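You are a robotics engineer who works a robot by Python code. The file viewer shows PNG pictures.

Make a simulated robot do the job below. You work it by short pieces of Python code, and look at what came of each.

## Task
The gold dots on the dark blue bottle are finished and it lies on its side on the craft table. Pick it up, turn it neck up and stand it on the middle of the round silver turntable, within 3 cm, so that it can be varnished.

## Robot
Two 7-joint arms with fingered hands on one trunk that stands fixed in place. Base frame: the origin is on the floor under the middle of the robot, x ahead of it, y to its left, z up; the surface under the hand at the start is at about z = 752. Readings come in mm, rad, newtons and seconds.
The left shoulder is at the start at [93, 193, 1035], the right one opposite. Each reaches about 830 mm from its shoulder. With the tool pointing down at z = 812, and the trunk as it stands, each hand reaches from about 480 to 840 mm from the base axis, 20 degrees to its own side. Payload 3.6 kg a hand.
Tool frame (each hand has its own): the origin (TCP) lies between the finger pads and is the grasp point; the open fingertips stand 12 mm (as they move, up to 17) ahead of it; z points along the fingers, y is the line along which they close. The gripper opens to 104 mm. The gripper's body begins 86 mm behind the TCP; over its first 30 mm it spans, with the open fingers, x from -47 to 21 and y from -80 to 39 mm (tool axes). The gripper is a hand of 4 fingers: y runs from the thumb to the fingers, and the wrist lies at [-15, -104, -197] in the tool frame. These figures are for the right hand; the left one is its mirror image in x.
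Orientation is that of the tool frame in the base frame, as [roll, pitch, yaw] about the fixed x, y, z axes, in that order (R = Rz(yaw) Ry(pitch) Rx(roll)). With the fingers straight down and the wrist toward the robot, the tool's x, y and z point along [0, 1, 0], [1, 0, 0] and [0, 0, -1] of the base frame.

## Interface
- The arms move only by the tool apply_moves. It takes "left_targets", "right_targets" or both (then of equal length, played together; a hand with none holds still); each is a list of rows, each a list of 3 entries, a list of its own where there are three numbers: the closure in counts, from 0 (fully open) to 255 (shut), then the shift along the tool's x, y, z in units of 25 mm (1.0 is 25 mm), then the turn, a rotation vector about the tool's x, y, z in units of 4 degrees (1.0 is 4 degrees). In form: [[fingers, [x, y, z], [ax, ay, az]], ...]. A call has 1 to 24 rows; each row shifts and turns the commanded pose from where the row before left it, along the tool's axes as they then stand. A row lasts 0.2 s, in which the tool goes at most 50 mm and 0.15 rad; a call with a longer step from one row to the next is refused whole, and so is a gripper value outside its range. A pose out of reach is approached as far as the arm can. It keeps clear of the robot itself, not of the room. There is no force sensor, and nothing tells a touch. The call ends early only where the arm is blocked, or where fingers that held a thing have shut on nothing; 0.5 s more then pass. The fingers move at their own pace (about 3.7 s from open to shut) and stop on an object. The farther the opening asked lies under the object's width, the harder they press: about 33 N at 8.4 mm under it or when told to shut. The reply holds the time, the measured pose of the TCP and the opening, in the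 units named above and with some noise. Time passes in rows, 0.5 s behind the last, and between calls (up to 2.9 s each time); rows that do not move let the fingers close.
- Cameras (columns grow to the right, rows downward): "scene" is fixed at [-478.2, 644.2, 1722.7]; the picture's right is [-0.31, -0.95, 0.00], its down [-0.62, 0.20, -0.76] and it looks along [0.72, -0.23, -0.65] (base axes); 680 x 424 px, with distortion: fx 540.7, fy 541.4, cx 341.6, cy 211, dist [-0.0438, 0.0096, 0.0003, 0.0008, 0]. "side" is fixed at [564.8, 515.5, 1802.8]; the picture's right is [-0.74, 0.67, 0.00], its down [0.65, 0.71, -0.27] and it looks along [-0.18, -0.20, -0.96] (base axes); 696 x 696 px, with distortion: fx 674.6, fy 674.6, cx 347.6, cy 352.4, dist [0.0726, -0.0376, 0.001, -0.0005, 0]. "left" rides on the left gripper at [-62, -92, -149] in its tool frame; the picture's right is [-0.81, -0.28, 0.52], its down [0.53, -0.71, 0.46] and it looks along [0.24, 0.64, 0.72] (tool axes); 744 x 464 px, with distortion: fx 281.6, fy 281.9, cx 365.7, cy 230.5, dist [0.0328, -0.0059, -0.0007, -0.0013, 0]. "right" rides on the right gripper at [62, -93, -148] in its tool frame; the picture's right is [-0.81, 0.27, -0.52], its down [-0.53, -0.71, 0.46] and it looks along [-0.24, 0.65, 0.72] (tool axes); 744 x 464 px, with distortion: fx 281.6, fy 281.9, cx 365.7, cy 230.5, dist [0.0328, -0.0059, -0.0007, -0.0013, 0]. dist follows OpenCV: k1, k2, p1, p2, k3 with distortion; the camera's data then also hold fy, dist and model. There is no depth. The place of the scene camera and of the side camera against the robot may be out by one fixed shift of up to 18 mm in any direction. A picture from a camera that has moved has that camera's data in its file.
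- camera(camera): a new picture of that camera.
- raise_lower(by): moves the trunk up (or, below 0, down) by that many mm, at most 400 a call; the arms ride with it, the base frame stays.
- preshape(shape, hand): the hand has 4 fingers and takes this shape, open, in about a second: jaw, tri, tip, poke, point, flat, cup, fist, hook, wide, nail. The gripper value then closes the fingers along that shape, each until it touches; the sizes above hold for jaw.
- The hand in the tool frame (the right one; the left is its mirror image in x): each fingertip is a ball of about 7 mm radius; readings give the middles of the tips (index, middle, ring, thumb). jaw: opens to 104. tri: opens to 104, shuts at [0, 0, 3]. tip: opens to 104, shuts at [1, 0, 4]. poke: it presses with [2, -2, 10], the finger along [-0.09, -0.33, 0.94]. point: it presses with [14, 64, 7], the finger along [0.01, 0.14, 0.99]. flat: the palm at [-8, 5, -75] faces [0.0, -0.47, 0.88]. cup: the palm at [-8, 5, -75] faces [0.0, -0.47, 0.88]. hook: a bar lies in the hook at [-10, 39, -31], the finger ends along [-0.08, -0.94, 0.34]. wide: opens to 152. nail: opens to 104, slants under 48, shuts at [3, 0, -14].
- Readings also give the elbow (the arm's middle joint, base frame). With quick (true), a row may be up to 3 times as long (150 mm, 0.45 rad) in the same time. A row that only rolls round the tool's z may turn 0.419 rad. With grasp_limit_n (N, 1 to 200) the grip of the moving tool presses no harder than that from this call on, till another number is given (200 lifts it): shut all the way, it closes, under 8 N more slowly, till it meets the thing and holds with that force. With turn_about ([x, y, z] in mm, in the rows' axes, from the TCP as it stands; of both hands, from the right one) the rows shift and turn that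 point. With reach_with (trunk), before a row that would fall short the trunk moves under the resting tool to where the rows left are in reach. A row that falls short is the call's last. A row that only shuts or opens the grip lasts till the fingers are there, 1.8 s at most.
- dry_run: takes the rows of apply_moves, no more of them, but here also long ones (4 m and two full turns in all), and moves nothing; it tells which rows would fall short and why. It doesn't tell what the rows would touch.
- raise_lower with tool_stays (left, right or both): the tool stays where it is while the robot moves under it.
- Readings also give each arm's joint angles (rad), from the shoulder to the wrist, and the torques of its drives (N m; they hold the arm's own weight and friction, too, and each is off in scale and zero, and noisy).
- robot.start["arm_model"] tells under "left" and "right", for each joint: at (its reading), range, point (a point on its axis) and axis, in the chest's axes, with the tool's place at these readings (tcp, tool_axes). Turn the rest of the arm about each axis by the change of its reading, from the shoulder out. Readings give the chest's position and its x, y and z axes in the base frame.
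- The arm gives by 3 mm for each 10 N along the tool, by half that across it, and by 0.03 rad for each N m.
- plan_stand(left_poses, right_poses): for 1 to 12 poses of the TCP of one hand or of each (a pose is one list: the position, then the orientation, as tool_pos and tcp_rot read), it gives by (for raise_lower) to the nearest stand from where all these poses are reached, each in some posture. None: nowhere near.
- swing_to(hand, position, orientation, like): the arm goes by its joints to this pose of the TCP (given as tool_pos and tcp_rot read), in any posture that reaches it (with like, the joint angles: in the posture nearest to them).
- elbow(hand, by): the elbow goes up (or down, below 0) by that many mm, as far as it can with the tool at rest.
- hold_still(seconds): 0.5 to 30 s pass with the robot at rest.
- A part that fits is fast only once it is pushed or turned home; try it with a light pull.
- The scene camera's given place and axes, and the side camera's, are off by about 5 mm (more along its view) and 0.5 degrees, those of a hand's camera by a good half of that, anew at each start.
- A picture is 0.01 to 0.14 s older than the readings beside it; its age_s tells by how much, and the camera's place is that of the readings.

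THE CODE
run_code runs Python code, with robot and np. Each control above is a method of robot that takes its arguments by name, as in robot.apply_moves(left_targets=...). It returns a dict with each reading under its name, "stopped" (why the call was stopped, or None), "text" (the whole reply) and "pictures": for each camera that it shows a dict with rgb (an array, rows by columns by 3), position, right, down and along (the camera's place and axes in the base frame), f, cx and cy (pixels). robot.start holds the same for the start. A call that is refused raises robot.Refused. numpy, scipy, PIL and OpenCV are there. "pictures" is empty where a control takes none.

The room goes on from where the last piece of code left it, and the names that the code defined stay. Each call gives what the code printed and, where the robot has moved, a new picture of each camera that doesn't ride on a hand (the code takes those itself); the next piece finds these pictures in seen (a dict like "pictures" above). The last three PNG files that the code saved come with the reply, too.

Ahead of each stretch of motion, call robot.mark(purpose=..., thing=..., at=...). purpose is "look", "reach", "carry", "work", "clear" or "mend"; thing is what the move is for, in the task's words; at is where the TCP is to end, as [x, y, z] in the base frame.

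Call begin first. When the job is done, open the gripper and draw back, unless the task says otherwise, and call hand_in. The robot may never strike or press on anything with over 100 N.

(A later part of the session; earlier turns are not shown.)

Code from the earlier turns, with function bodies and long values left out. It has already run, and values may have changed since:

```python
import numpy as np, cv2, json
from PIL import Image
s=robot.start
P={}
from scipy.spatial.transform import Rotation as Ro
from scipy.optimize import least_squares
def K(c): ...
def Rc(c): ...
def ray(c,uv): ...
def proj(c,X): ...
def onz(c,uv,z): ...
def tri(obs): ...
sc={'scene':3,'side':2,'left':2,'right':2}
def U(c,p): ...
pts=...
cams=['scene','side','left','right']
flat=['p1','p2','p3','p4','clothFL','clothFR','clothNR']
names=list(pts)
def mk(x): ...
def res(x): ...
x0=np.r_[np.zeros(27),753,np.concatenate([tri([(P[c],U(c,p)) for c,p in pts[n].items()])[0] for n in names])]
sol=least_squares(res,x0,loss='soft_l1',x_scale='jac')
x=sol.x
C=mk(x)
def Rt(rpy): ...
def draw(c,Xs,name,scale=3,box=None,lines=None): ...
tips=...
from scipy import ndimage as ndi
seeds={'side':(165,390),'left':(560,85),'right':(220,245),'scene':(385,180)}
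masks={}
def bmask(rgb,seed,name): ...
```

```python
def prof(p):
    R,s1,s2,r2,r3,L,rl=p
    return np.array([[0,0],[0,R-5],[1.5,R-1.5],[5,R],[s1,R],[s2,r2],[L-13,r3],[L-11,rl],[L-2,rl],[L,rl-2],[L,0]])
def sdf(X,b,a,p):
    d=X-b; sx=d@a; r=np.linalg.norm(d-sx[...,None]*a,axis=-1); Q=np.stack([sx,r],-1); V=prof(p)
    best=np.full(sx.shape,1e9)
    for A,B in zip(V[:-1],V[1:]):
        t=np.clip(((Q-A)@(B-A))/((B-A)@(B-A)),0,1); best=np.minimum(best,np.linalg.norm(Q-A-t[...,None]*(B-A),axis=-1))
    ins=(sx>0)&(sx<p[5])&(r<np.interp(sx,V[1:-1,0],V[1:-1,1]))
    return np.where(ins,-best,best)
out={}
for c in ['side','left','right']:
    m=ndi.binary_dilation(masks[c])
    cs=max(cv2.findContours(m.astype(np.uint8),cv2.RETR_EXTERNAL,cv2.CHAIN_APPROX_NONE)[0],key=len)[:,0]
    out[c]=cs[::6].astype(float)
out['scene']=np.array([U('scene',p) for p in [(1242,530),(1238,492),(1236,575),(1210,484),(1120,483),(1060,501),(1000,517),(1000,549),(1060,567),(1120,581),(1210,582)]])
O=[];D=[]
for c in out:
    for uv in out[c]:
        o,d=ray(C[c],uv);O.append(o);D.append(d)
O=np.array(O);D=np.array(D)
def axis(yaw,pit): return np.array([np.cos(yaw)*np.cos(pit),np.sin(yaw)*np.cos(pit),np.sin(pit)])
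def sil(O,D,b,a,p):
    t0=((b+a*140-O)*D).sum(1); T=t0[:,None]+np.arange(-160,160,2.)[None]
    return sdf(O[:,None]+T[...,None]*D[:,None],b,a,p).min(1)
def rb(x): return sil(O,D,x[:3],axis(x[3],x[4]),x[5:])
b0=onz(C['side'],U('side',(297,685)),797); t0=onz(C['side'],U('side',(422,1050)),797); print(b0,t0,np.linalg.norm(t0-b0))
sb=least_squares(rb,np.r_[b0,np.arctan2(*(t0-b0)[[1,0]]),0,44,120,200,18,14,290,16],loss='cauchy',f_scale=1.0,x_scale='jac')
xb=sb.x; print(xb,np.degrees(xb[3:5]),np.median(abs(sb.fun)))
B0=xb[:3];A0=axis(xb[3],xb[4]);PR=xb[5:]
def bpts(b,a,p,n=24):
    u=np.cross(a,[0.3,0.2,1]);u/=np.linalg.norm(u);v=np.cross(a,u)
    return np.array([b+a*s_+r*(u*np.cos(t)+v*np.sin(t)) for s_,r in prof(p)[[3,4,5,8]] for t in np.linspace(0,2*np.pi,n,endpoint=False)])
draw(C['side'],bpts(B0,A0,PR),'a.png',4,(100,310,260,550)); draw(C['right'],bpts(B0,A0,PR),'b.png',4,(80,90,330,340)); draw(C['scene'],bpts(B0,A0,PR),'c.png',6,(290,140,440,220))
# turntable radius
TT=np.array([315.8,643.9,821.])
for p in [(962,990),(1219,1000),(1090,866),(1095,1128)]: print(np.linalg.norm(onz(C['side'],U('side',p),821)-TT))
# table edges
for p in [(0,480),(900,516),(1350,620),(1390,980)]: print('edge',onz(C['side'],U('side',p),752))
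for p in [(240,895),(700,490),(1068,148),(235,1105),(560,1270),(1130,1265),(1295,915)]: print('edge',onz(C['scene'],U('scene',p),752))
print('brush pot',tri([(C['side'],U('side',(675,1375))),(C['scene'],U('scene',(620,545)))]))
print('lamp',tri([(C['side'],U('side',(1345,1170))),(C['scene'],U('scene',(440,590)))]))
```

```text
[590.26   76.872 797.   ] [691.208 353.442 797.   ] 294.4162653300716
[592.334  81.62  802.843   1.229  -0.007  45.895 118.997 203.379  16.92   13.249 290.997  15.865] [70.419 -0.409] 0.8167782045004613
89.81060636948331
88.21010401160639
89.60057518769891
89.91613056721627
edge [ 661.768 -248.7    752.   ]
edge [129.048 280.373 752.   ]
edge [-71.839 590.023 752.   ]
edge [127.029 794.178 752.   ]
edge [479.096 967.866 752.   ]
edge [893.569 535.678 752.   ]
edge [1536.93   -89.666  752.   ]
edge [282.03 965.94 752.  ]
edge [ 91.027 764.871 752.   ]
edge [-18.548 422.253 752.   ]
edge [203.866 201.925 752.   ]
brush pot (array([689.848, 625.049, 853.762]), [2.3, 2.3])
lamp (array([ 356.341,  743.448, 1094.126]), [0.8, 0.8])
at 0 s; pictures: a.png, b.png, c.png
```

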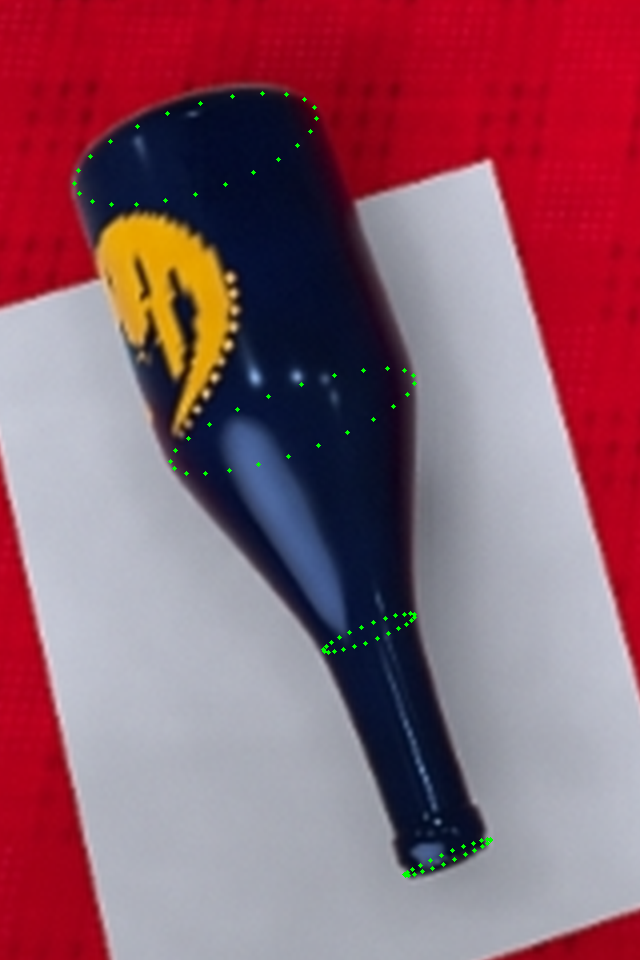

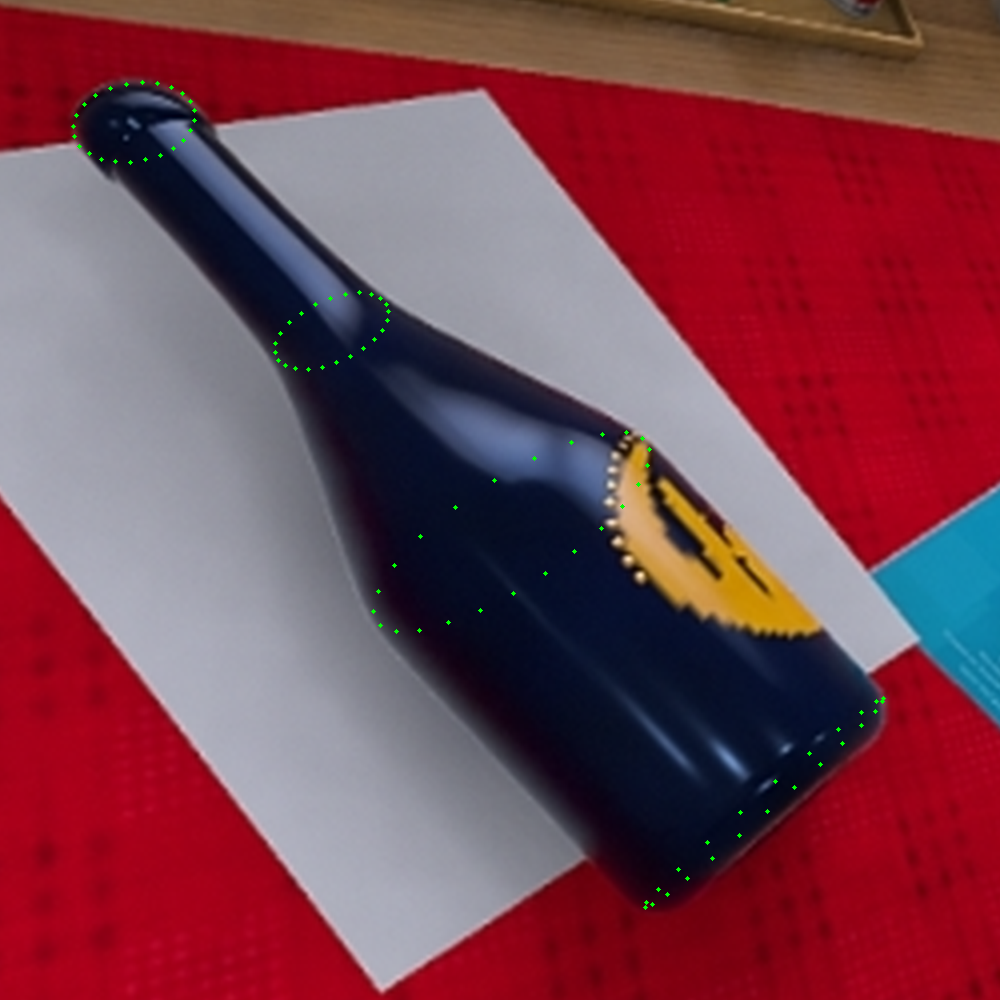

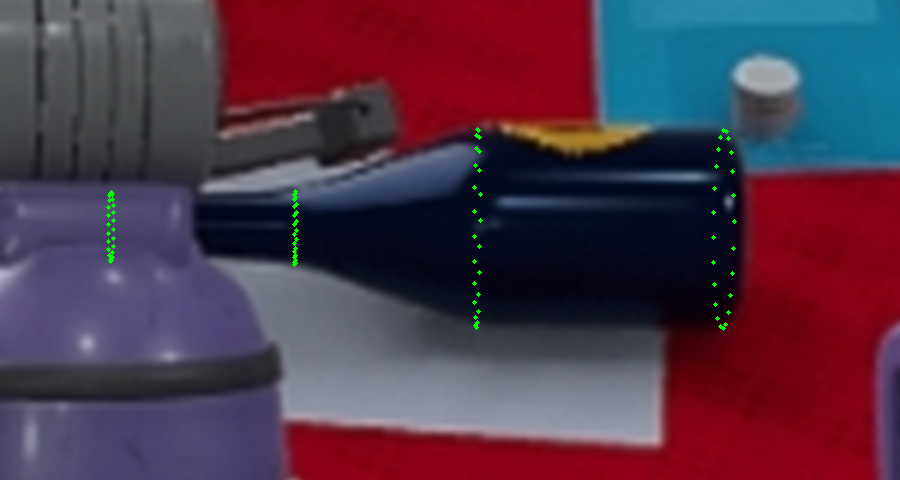

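```python
def crop(c,box,scale,name,gamma=1.0):
    a=c['rgb'][box[1]:box[3],box[0]:box[2]]
    a=(255*(a/255.)**gamma).astype(np.uint8)
    Image.fromarray(a).resize((a.shape[1]*scale,a.shape[0]*scale),Image.BICUBIC).save(name)
crop(P['scene'],(80,130,200,240),9,'a.png'); crop(P['side'],(576,490,696,696),6,'b.png'); crop(P['side'],(35,130,215,310),7,'c.png')
RR=Rt(s['right_tcp_rot']);pR=np.array(s['right_tool_pos'])
def S3(p): return ((p[0]+.5)/3-.5,(p[1]+.5)/3-.5+150)
for n,a,b in [('iMCP',(258,312),(850,375)),('iPIP',(262,378),(793,395)),('iDIP',(264,410),(762,420)),('itip',(262,425),(748,437)),('tIP',(470,232),(690,725)),('tMCP',(430,210),(770,665)),('tbase',(370,205),(880,490))]:
    X,e=tri([(C['side'],S3(a)),(C['right'],U('right',b))]); print(n,RR.T@(X-pR),e)
```

```text
iMCP [  9.144  28.469 -66.189] [0.9, 0.9]
iPIP [ 11.735  44.702 -35.333] [1.1, 1.1]
iDIP [  9.474  53.259 -10.754] [0.8, 0.8]
itip [ 5.918 58.378  5.302] [0.2, 0.2]
tIP [  6.194 -55.968 -20.653] [2.6, 2.6]
tMCP [  6.48  -47.736 -51.232] [1.9, 1.9]
tbase [ 14.47  -28.884 -89.552] [0.6, 0.6]
at 0 s; pictures: a.png, b.png, c.png
```

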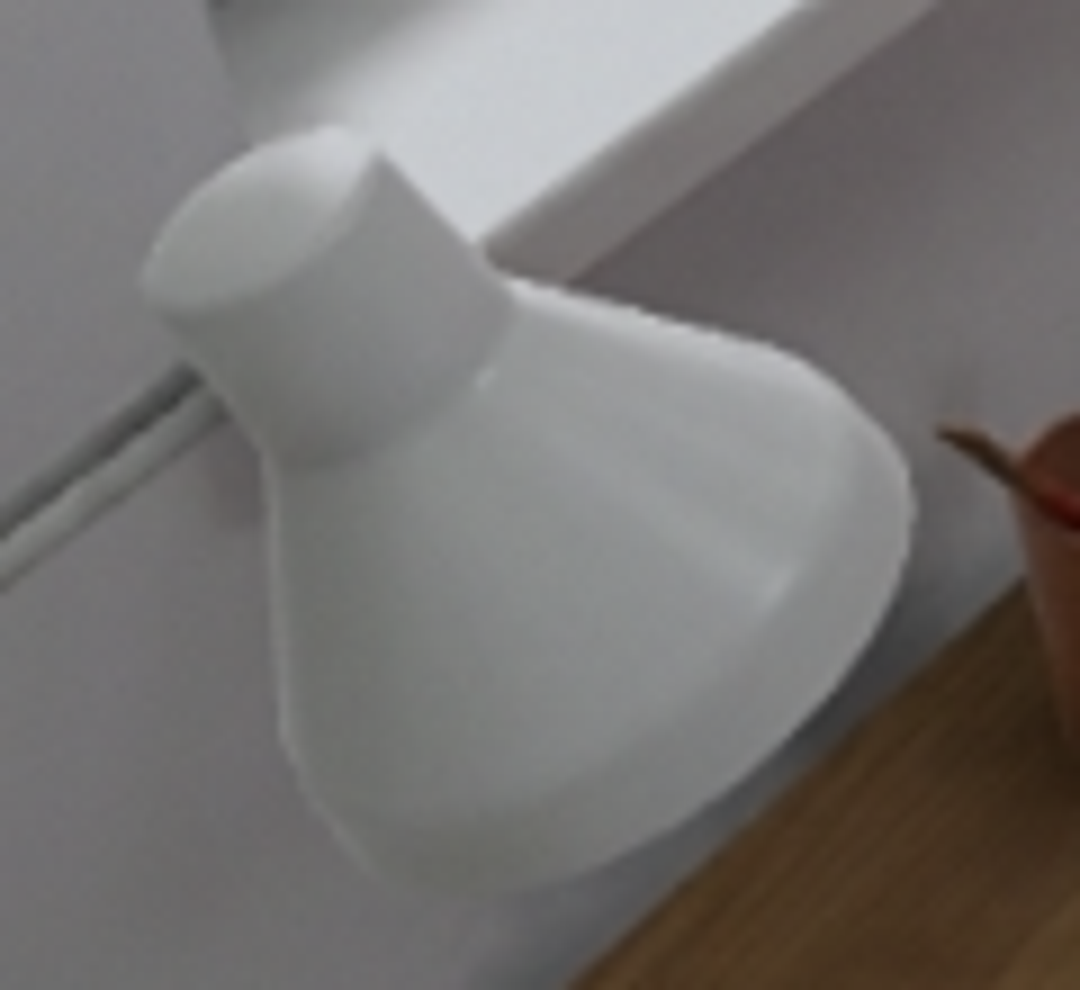

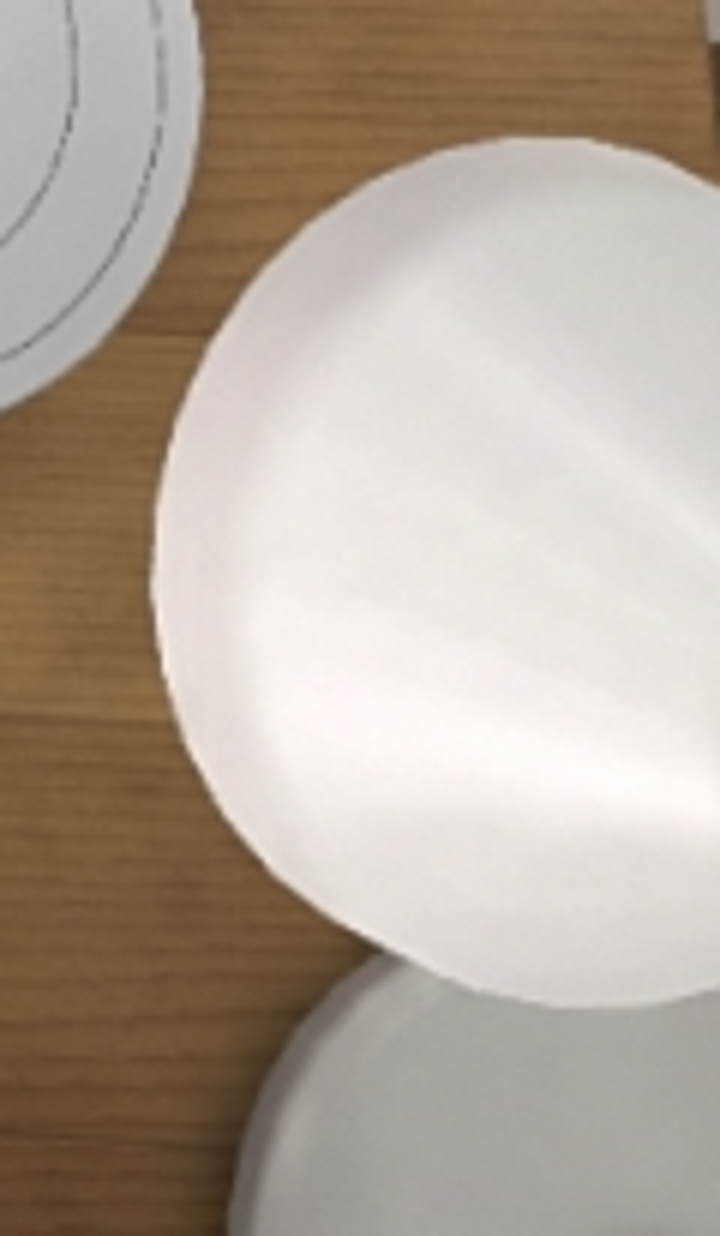

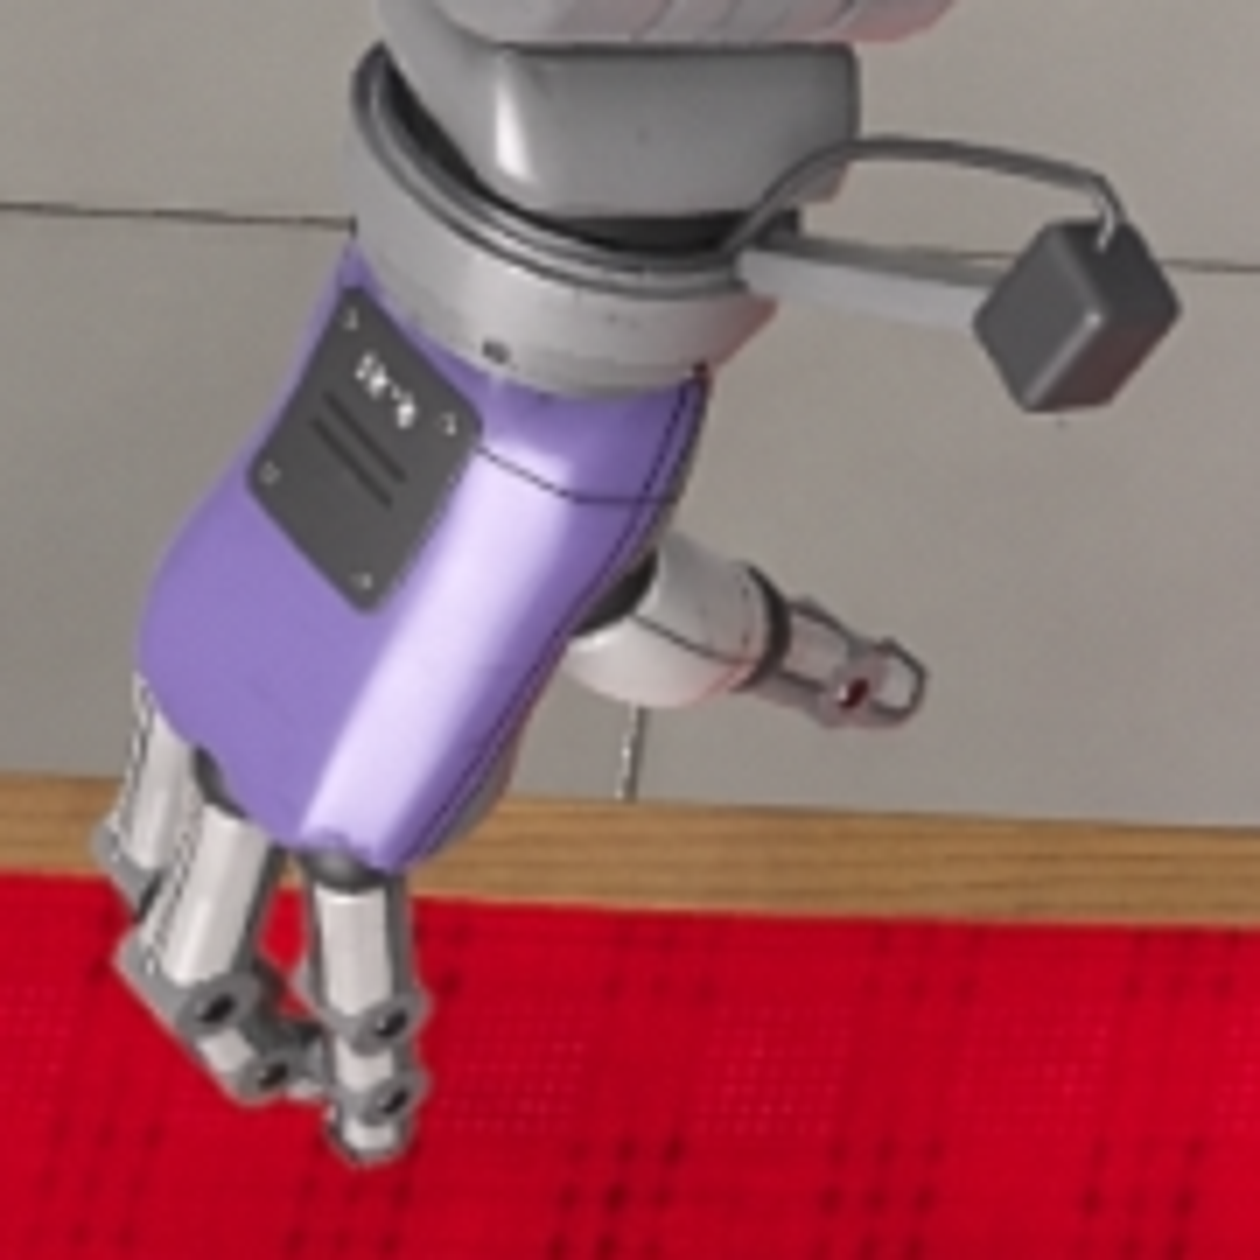

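```python
def Z(p,box,k): return ((p[0]+.5)/k-.5+box[0],(p[1]+.5)/k-.5+box[1])
rim=[(C['scene'],Z(p,(80,130),9)) for p in [(908,475),(916,520),(890,610),(830,695),(740,785),(620,855),(500,893),(410,890),(370,865)]]
rim+=[(C['side'],Z(p,(576,490),6)) for p in [(540,136),(440,152),(340,203),(250,285),(185,405),(152,580),(175,730),(255,860),(385,955),(500,995),(600,1008)]]
def rr(x):
    c=x[:3];n=axis(x[3],x[4]);r=[]
    t=np.linspace(0,2*np.pi,1440);u=np.cross(n,[0,0,1]);u/=np.linalg.norm(u);v=np.cross(n,u)
    Q=c+x[5]*(np.outer(np.cos(t),u)+np.outer(np.sin(t),v))
    for cam,uv in rim:
        o,d=ray(cam,uv);X=o+d*((c-o)@n)/(d@n); r.append((np.linalg.norm(X-c)-x[5])*np.sqrt(abs(d@n)))
    # axis passes through the cap centre in scene
    o,d=ray(C['scene'],Z((262,222),(80,130),9)); w=np.cross(d,n); r.append((c-o)@w/np.linalg.norm(w))
    rr.Q=Q
    return r
for ini in [(1.8,1.0),(2.5,0.9),(1.2,1.1)]:
    sl=least_squares(rr,[356,743,1080,*ini,75]); rr(sl.x);Q=rr.Q
    dd=np.linalg.norm(Q[:,:2]-TT[:2],axis=1)
    print(sl.x,np.abs(sl.fun).max(),'nearest',dd.min(),Q[dd.argmin()],'z range',Q[:,2].min(),Q[:,2].max())
LAMP=sl.x.copy(); RIM=Q[::20].copy()
for n,p,z in [('mPIP',(215,1008),-35),('mDIP',(268,1072),-12),('iPIP',(393,1020),-35),('iDIP',(392,1100),-12),('rPIP',(150,895),-35),('tIP',(855,692),-20)]:
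    X=onz(C['side'],Z(p,(35,130),7),pR[2]-z); print(n,RR.T@(X-pR))
AM=s['arm_model']
def fk(q,hand='left',st=None):
    st=st or s; m=AM[hand]; R=np.eye(3);t=np.zeros(3);pp=[]
    for i in range(7):
        p=np.array(m['point'][i]);a=np.array(m['axis'][i]);a=a/np.linalg.norm(a)
        pp.append(R@p+t)
        Ri=Ro.from_rotvec(a*(q[i]-m['at'][i])).as_matrix()
        t=R@(p-Ri@p)+t;R=R@Ri
    Cx=np.array(st['chest axes']).T;cp=np.array(st['chest position'])
    return Cx@(R@np.array(m['tcp'])+t)+cp, Cx@R@np.array(m['tool_axes']).T, np.array(pp)@Cx.T+cp
print(fk(s['left_joint angles'])); print(fk(s['right_joint angles'],'right'))
r=robot.dry_run(left_targets=[[0,[-11.6,11.4,4],[0,0,4.9]]]); print(r)
```

```text
[ 358.273  742.084 1084.652    1.637    1.24    68.617] 2.147474404858596 nearest 41.328804388704775 [ 331.225  682.242 1104.544] z range 1062.3611328908878 1106.9437698952356
[ 358.273  742.084 1084.652    1.637    1.24    68.617] 2.1474742540916987 nearest 41.32880430677107 [ 331.225  682.242 1104.544] z range 1062.3611330828364 1106.9437704886097
[ 358.273  742.084 1084.652    1.637    1.24    68.617] 2.147472054279344 nearest 41.328803783034935 [ 331.225  682.242 1104.544] z range 1062.361136665577 1106.9437742598268
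mPIP [ -6.391  61.773 -35.03 ]
mDIP [ -4.589  63.386 -12.033]
iPIP [ 15.301  41.074 -35.04 ]
iDIP [ 13.892  50.771 -12.044]
rPIP [-30.531  57.558 -35.004]
tIP [ 10.564 -55.811 -19.978]
(array([ 336.292,  457.824, 1012.801]), array([[-0.001,  1.   , -0.002],
       [ 1.   ,  0.001,  0.001],
       [ 0.001, -0.002, -1.   ]]), array([[  93.01 ,  124.506, 1034.516],
       [  92.983,  192.506, 1034.516],
       [  84.131,  281.504, 1007.024],
       [  78.924,  498.002,  965.935],
       [ 131.312,  509.265, 1046.422],
       [ 232.108,  472.59 , 1210.231],
       [ 265.21 ,  472.655, 1166.212]]))
(array([ 540.513,   57.105, 1008.813]), array([[-0.   ,  1.   , -0.   ],
       [ 1.   ,  0.   , -0.001],
       [-0.001, -0.   , -1.   ]]), array([[  93.11 , -124.694, 1034.516],
       [  93.137, -192.694, 1034.516],
       [ 177.583, -214.396, 1068.61 ],
       [ 379.725, -236.658, 1153.353],
       [ 415.876, -150.431, 1177.773],
       [ 436.051,   42.292, 1206.087],
       [ 469.175,   42.276, 1162.085]]))
{'stopped': None, 'text': 'every row is in reach\nleft fingertips at the last pose, as now bent (base frame): [[674.0, 142.0, 911.0], [681.0, 158.0, 910.0], [688.0, 174.0, 914.0], [566.0, 187.0, 912.0]]', 'every row is in reach': '', 'left fingertips at the last pose, as now bent (base frame)': [[674.0, 142.0, 911.0], [681.0, 158.0, 910.0], [688.0, 174.0, 914.0], [566.0, 187.0, 912.0]], 'pictures': {}}
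at 0 s; pictures: scene, side
```

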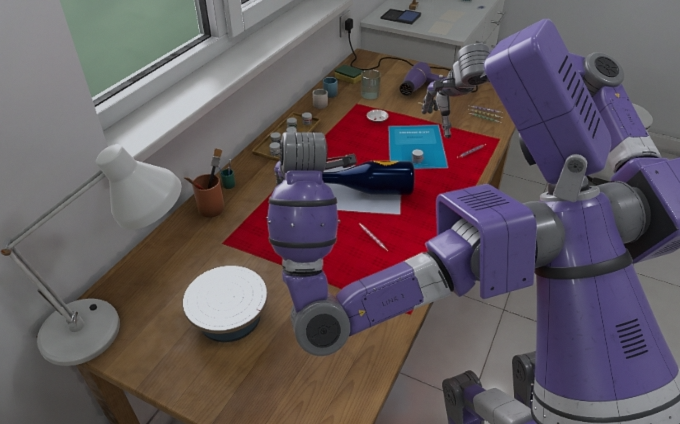

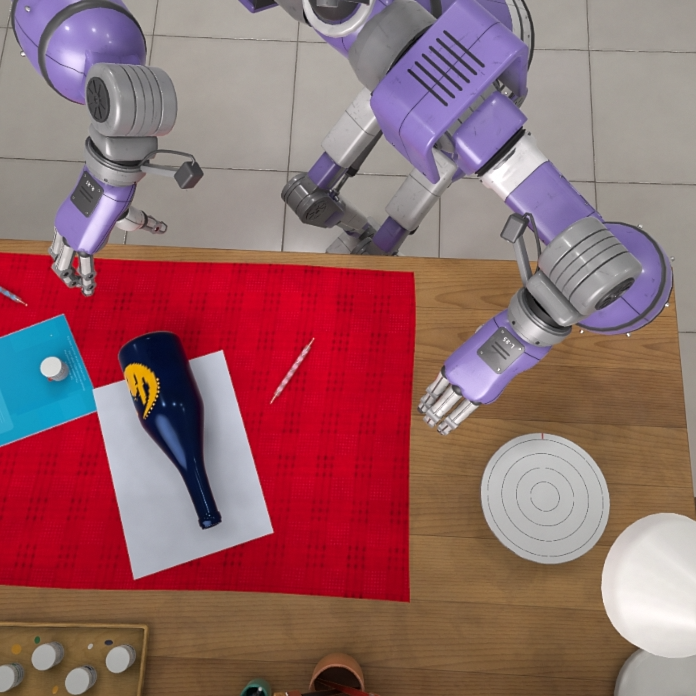

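```python
from scipy.spatial.transform import Slerp
lo,hi=np.array(AM['left']['range']).T
def ik(p,R,q0,elz=None,w=0.3):
    def f(q):
        a,b,pp=fk(q); r=np.r_[a-p,300*Ro.from_matrix(b@R.T).as_rotvec(),w*(q-q0)]
        if elz is not None: r=np.r_[r,0.05*(pp[3][2]-elz)]
        return r
    so=least_squares(f,np.clip(q0,lo+.021,hi-.021),bounds=(lo+.02,hi-.02))
    return so.x,np.linalg.norm(so.fun[:6]),fk(so.x)[2]
Ah=np.array([A0[0],A0[1],0]);Ah/=np.linalg.norm(Ah)
def frame(x,z): x=np.array(x,float);z=np.array(z,float); return np.array([x,np.cross(z,x),z]).T
Rg=frame(Ah,[0,0,-1]); G=B0+85*Ah; G[2]=797
def Rp(phi): return frame([0,0,1],[np.cos(np.radians(phi)),np.sin(np.radians(phi)),0])
q=np.array(s['left_joint angles']);p0=np.array(s['left_tool_pos']);R0=Rt(s['left_tcp_rot'])
def seg(q,pa,Ra,pb,Rb,n=8,show=True):
    sl=Slerp([0,1],Ro.from_matrix([Ra,Rb]))
    for t in np.linspace(0,1,n+1)[1:]:
        q,e,pp=ik(pa+(pb-pa)*t,sl(t).as_matrix(),q)
        if show: print(q.round(2),round(e,1),'el',pp[3].round(),'wr',pp[5].round())
    return q
up=np.array([0,0,1.])
q1=seg(q,p0,R0,G+90*up,Rg);print();qg=seg(q1,G+90*up,Rg,G,Rg,3);print()
q2=seg(qg,G,Rg,G+100*up,Rg,2)
Pl=np.array([314,638,908.])
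for phi in [80,100,120]:
    print(phi);q3=seg(q2,G+100*up,Rg,Pl,Rp(phi),8)
    for elz in [850,950,1050,1150]:
        qq,e,pp=ik(Pl,Rp(phi),q3,elz);print('  elz',qq.round(2),round(e,1),pp[3].round(),pp[5].round())
# unwrap of the paint
u=np.cross(Ah,up)
S_,T_=np.meshgrid(np.arange(0,130,.25),np.radians(np.arange(-30,110,.25)))
X=np.array([B0[0],B0[1],801])+S_[...,None]*Ah+46*(np.cos(T_)[...,None]*up+np.sin(T_)[...,None]*u)
ims=[]
for c in ['side','right']:
    uv=proj(C[c],X.reshape(-1,3)).reshape(*S_.shape,2).astype(np.float32); ims.append(cv2.remap(P[c]['rgb'],uv[...,0],uv[...,1],cv2.INTER_LINEAR))
Image.fromarray(np.hstack(ims)).save('a.png')
```

```text
[ 0.28  1.31  1.18  2.13  1.57 -1.78  0.29] 0.0 el [ 85. 501. 981.] wr [ 269.  440. 1196.]
[ 0.22  1.41  1.07  2.16  1.56 -1.6   0.38] 0.0 el [  96.  505. 1006.] wr [ 305.  407. 1180.]
[ 0.14  1.54  0.98  2.16  1.54 -1.41  0.46] 0.0 el [ 115.  505. 1041.] wr [ 342.  374. 1164.]
[ 0.04  1.71  0.93  2.13  1.53 -1.22  0.54] 0.0 el [ 145.  498. 1080.] wr [ 378.  342. 1148.]
[-0.08  1.89  0.92  2.07  1.51 -1.06  0.61] 0.0 el [ 184.  482. 1113.] wr [ 415.  309. 1132.]
[-0.2   2.06  0.93  1.98  1.5  -0.94  0.66] 0.0 el [ 227.  458. 1134.] wr [ 453.  277. 1116.]
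[-0.31  2.22  0.96  1.86  1.51 -0.84  0.67] 0.0 el [ 270.  427. 1143.] wr [ 490.  244. 1100.]
[-0.42  2.37  0.99  1.71  1.54 -0.78  0.65] 0.0 el [ 309.  392. 1141.] wr [ 527.  211. 1084.]

[-0.46  2.37  0.96  1.72  1.46 -0.72  0.7 ] 0.0 el [ 315.  392. 1130.] wr [ 527.  211. 1054.]
[-0.52  2.38  0.94  1.73  1.38 -0.68  0.76] 0.0 el [ 321.  391. 1118.] wr [ 527.  211. 1024.]
[-0.58  2.39  0.93  1.72  1.29 -0.63  0.82] 0.0 el [ 327.  389. 1104.] wr [527. 211. 994.]

[-0.49  2.37  0.97  1.73  1.43 -0.72  0.72] 0.0 el [ 317.  393. 1124.] wr [ 527.  211. 1044.]
[-0.41  2.36  1.02  1.71  1.55 -0.81  0.63] 0.0 el [ 308.  394. 1142.] wr [ 527.  211. 1094.]
80
[-0.29  2.23  0.94  1.92  1.34 -0.94  0.69] 0.0 el [ 270.  426. 1147.] wr [ 479.  231. 1096.]
[-0.19  2.07  0.86  2.11  1.15 -1.1   0.69] 0.0 el [ 230.  455. 1136.] wr [ 431.  252. 1090.]
[-0.11  1.88  0.8   2.28  0.95 -1.28  0.6 ] 0.0 el [ 185.  483. 1106.] wr [ 384.  275. 1077.]
[-0.08  1.62  0.78  2.41  0.71 -1.43  0.39] 0.0 el [ 132.  503. 1048.] wr [ 339.  301. 1056.]
[-0.37  1.35  1.04  2.49  0.46 -1.43  0.15] 2.0 el [ 65. 503. 999.] wr [ 297.  332. 1030.]
[-1.13  1.17  1.55  2.49  0.17 -1.18  0.29] 6.5 el [  -0.  491. 1052.] wr [258. 373. 997.]
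[-1.13  0.99  1.36  2.44 -0.22 -1.02  0.38] 0.0 el [ -53.  469. 1057.] wr [214. 411. 961.]
[-1.07  0.88  1.19  2.28 -0.63 -0.89  0.55] 0.0 el [ -85.  450. 1047.] wr [177. 462. 923.]
  elz [-0.21  0.52  1.02  2.28 -0.06 -0.58 -0.58] 0.0 [-88. 370. 851.] [177. 462. 923.]
  elz [-0.61  0.72  1.05  2.28 -0.45 -0.69  0.09] 0.0 [-108.  418.  950.] [177. 462. 923.]
  elz [-1.09  0.89  1.19  2.28 -0.64 -0.9   0.56] 0.0 [ -83.  451. 1050.] [177. 462. 923.]
  elz [-1.13  0.9   1.21  2.28 -0.64 -0.92  0.59] 0.1 [ -79.  453. 1057.] [177. 462. 923.]
100
[-0.29  2.26  0.93  1.89  1.37 -0.97  0.71] 0.0 el [ 275.  419. 1151.] wr [ 484.  226. 1099.]
[-0.18  2.15  0.85  2.06  1.22 -1.15  0.74] 0.0 el [ 243.  443. 1150.] wr [ 444.  241. 1096.]
[-0.09  2.02  0.75  2.21  1.05 -1.34  0.71] 0.0 el [ 210.  465. 1136.] wr [ 405.  258. 1083.]
[-0.01  1.85  0.66  2.33  0.84 -1.53  0.61] 0.0 el [ 173.  488. 1103.] wr [ 369.  279. 1063.]
[-0.01  1.59  0.64  2.42  0.54 -1.7   0.39] 0.0 el [ 126.  504. 1039.] wr [ 335.  305. 1035.]
[-0.16  1.31  0.75  2.46  0.19 -1.69  0.11] 0.0 el [ 65. 499. 977.] wr [ 304.  337. 1002.]
[-0.33  1.1   0.84  2.42 -0.12 -1.52 -0.01] 0.0 el [  4. 481. 949.] wr [274. 377. 964.]
[-0.45  0.96  0.87  2.3  -0.4  -1.31  0.03] 0.0 el [-41. 460. 942.] wr [245. 426. 923.]
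  elz [-0.07  0.71  0.78  2.3  -0.42 -1.16 -0.34] 0.0 [-34. 412. 850.] [245. 426. 923.]
  elz [-0.49  0.97  0.89  2.3  -0.4  -1.32  0.06] 0.0 [-40. 463. 950.] [245. 426. 923.]
  elz [-1.13  1.15  1.26  2.3  -0.33 -1.46  0.41] 0.0 [  -9.  489. 1045.] [245. 426. 923.]
  elz [-1.13  1.15  1.26  2.3  -0.33 -1.46  0.41] 0.1 [  -9.  489. 1045.] [245. 426. 923.]
120
[-0.29  2.28  0.93  1.87  1.41 -1.    0.72] 0.0 el [ 280.  413. 1155.] wr [ 491.  222. 1102.]
[-0.18  2.21  0.84  2.    1.29 -1.19  0.77] 0.0 el [ 254.  430. 1160.] wr [ 458.  233. 1101.]
[-0.09  2.14  0.73  2.12  1.17 -1.38  0.78] 0.0 el [ 230.  446. 1158.] wr [ 429.  247. 1089.]
[-0.01  2.05  0.6   2.22  1.02 -1.56  0.77] 0.0 el [ 207.  462. 1147.] wr [ 404.  265. 1069.]
[ 0.07  1.94  0.44  2.28  0.81 -1.73  0.72] 0.0 el [ 180.  480. 1125.] wr [ 381.  289. 1041.]
[ 0.28  1.83  0.12  2.3   0.56 -1.84  0.64] 0.0 el [ 149.  493. 1103.] wr [ 361.  321. 1006.]
[ 0.43  1.96 -0.31  2.26  0.43 -1.81  0.79] 0.0 el [ 142.  485. 1137.] wr [341. 363. 966.]
[ 0.39  2.   -0.52  2.15  0.29 -1.82  0.9 ] 0.0 el [ 145.  482. 1142.] wr [322. 415. 923.]
  elz [ 2.95  1.91 -2.55  2.15 -0.31 -1.82  0.09] 0.5 [ 45. 492. 957.] [322. 415. 923.]
  elz [ 2.94  1.9  -2.55  2.15 -0.31 -1.82  0.09] 0.1 [ 45. 493. 958.] [322. 415. 923.]
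  elz [ 1.55  1.73 -1.39  2.15 -0.03 -1.88  0.47] 0.0 [  79.  505. 1052.] [322. 415. 923.]
  elz [ 0.34  2.04 -0.5   2.15  0.32 -1.81  0.95] 0.0 [ 154.  477. 1150.] [322. 415. 923.]
at 0 s; pictures: a.png
```

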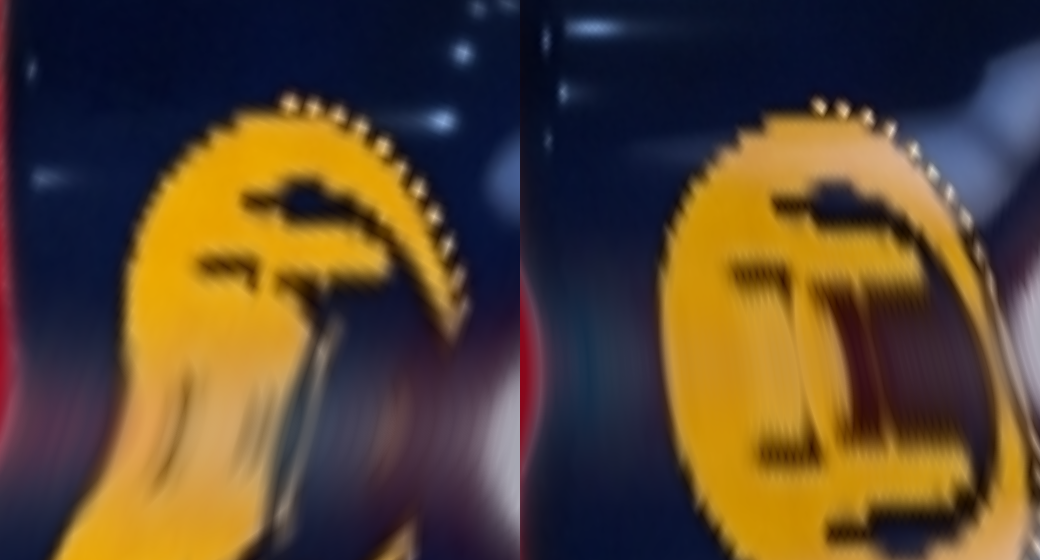

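```python
cmd={'p':np.array(s['left_tool_pos']),'R':frame([0,1,0],[0,0,-1])}
def rows_for(poses,grip,start=None):
    p,R=(cmd['p'],cmd['R']) if start is None else start
    rows=[]
    for i,(pn,Rn) in enumerate(poses):
        g=grip[i] if hasattr(grip,'__len__') else grip
        rows.append([int(round(g)),(R.T@(pn-p)/25).tolist(),(np.degrees(Ro.from_matrix(R.T@Rn).as_rotvec())/4).tolist()]); p,R=pn,Rn
    return rows
def show(r):
    for k in ['stopped','time','left_tool_pos','left_tcp_rot','left_finger_gap','left_fingertips','left_joint angles','left_joint torques','left_elbow','chest position']: print(k,r.get(k))
def go(poses,grip,**kw):
    global last
    r=robot.apply_moves(left_targets=rows_for(poses,grip),**kw); last=r
    cmd['p'],cmd['R']=poses[-1][0].copy(),poses[-1][1].copy()
    show(r); print('err',np.array(r['left_tool_pos'])-cmd['p'],np.degrees(Ro.from_matrix(Rt(r['left_tcp_rot'])@cmd['R'].T).as_rotvec()))
    print([l for l in r['text'].split('\n') if not l.startswith(('left_','right_','chest','time','trunk'))])
    return r
def bez(Pts,t):
    Q=[np.array(p,float) for p in Pts]
    while len(Q)>1: Q=[a*(1-t)+b*t for a,b in zip(Q[:-1],Q[1:])]
    return Q[0]
def sm(t): t=np.clip(t,0,1); return t*t*(3-2*t)
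def timed(f,n,ramp=0.3,rw=250):
    T=np.linspace(0,1,400);Ps=[f(t) for t in T]
    d=[np.hypot(np.linalg.norm(b[0]-a[0]),rw*Ro.from_matrix(a[1].T@b[1]).magnitude()) for a,b in zip(Ps[:-1],Ps[1:])]
    S=np.r_[0,np.cumsum(d)];S/=S[-1]
    tt=(np.arange(n)+.5)/n; v=np.minimum(1,np.minimum(tt,1-tt)/ramp); u=np.cumsum(v)/v.sum()
    return [f(np.interp(x,S,T)) for x in u]
def slerp(Ra,Rb,t): return Slerp([0,1],Ro.from_matrix([Ra,Rb]))(float(np.clip(t,0,1))).as_matrix()
handS=[((0,-80,-13),10),((-6,83,-13),10),((11,83,-13),10),((28,83,-13),10),((0,-55,-60),18),((10,15,-85),38),((10,-25,-110),38),((15,-60,-140),40),((15,-104,-197),62),((-64,-98,-156),24)]
rightS=[(pR+RR@(np.array(c)*[-1,1,1]),r_) for c,r_ in handS[4:]+[((0,-60,0),10),((0,-56,-25),10),((-6,59,0),10)]]
def clear_right(p,R): return min(np.linalg.norm(p+R@np.array(c)-c2)-r1-r2 for c,r1 in handS for c2,r2 in rightS)
G=B0+85*Ah; G[2]=795
pre=G+62*up
f=lambda t:(bez([p0,G+150*up+[-25,26,0],G+125*up,pre],t),slerp(cmd['R'],Rg,sm(t/0.7)))
ap=timed(f,16)
for p,R in ap:
    print(p.round(),round(clear_right(p,R)),round(min(sdf((p+R@np.array(c))[None],B0,A0,PR)[0]-r1 for c,r1 in handS)))
rw=rows_for(ap,0);print(max(np.linalg.norm(r[1])*25 for r in rw),max(np.linalg.norm(r[2])*4 for r in rw))
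print(robot.dry_run(left_targets=rows_for(ap+[(G,Rg),(G+100*up,Rg),(np.array([530,420,930.]),slerp(Rg,Rp(90),.6)),(np.array([370,560,930.]),Rp(90)),(Pl,Rp(90)),(Pl+[0,-70,0],Rp(90))],0))['text'])
```

```text
[ 340.  454. 1014.] 287 336
[ 349.  445. 1011.] 275 325
[ 364.  429. 1007.] 253 308
[ 385.  407. 1001.] 224 284
[412. 379. 994.] 188 250
[440. 349. 985.] 151 214
[469. 320. 977.] 116 181
[497. 291. 967.] 86 150
[524. 262. 957.] 62 123
[551. 235. 946.] 47 103
[576. 208. 933.] 47 90
[599. 184. 916.] 51 83
[614. 168. 895.] 44 74
[620. 163. 875.] 46 62
[621. 162. 861.] 47 52
[621. 162. 857.] 47 49
42.07184373506576 3.6228483272988106
left hand would fall short: row 22 (row 22: joint 4 at its end (1 is at the shoulder); short by 3.0 mm and 0.0 rad; the last pose is in reach with the trunk moved by 50.0 mm; with reach_with the robot looks for a place from which the rows are in reach)
left fingertips at the last pose, as now bent (base frame): [[372.0, 572.0, 901.0], [373.0, 573.0, 918.0], [374.0, 569.0, 935.0], [255.0, 571.0, 908.0]]
at 0 s; pictures: scene, side
```

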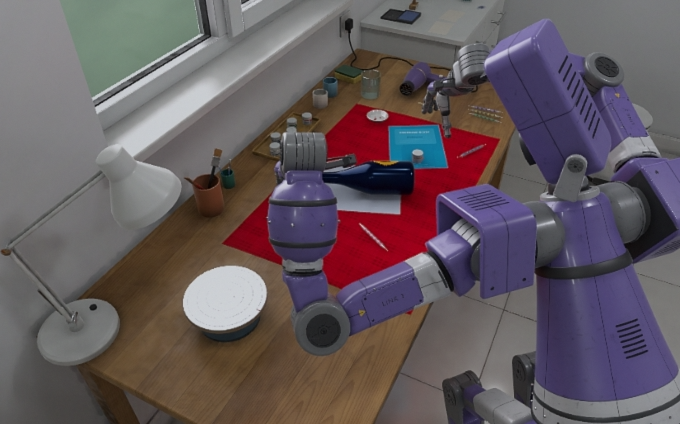

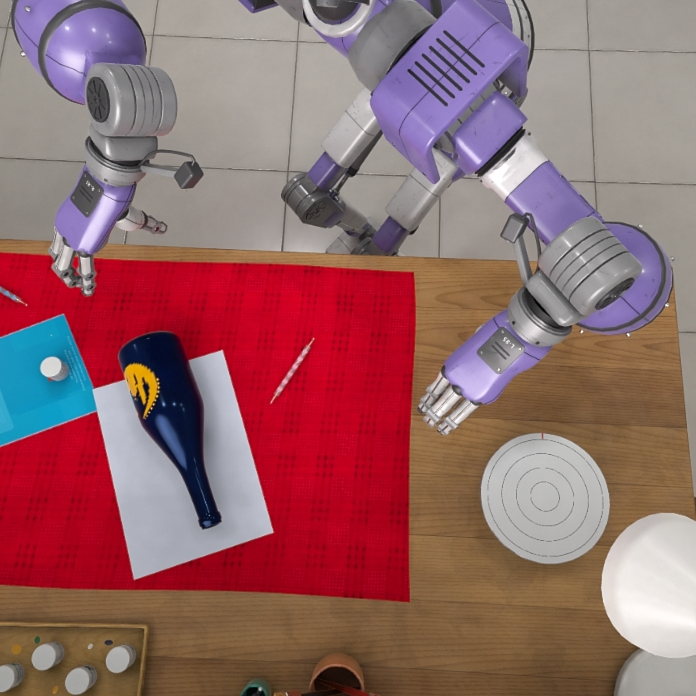

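```python
robot.mark(purpose="reach",thing="dark blue bottle",at=G.round().tolist())
r=robot.preshape(shape="wide",hand="left"); print(r['left_finger_gap'],r['left_fingertips'],r['left_tool_pos'])
r=go(ap,20)
# mount correction of the hand cameras, kept in tool axes
mount={}
for h in ['left','right']:
    mount[h]=(Rc(P[h])@(C[h]['position']-P[h]['position']), Rc(C[h])@np.linalg.inv(Rc(P[h])))
def shot(c):
    q=dict(robot.camera(camera=c)['pictures'][c])
    if c in mount:
        R=Rc(q); q['position']=q['position']+R.T@mount[c][0]; q['right'],q['down'],q['along']=mount[c][1]@R
    else:
        for a in ['position','right','down','along']: q[a]=C[c][a]
    return q
def tipsof(r): return np.array(r['left_tool_pos'])+np.array(r['left_fingertips'])@Rt(r['left_tcp_rot']).T
L=shot('left');Rr=shot('right')
X=np.vstack([bpts(B0,A0,PR),tipsof(r)])
draw(L,X,'a.png',2);draw(Rr,X,'b.png',2)
```

```text
148.8 [[-5.7, 81.8, -12.8], [11.1, 80.0, -11.2], [28.1, 79.9, -13.3], [-0.1, -82.5, -14.5]] [337.0, 457.0, 1014.5]
stopped None
time 4.5
left_tool_pos [620.9, 161.1, 856.3]
left_tcp_rot [-3.141, 0.0, 1.228]
left_finger_gap 140.6
left_fingertips [[-6.1, 76.7, -9.4], [11.2, 76.8, -8.0], [28.5, 78.5, -12.1], [-0.4, -78.4, -9.5]]
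left_joint angles [-0.445, 2.386, 0.925, 1.723, 1.473, -0.698, 0.703]
left_joint torques [11.45, 1.4, 4.66, -0.67, -0.32, 0.9, 0.05]
left_elbow [316.9, 389.6, 1136.9]
chest position [77.6, -0.6, 1048.1]
err [ 0.079 -0.604 -0.7  ] [ 0.011  0.032 -0.06 ]
["left joints allow a turn about the tool's z of: [1.222, -1.047]"]
at 5 s; pictures: scene, side, a.png, b.png
```

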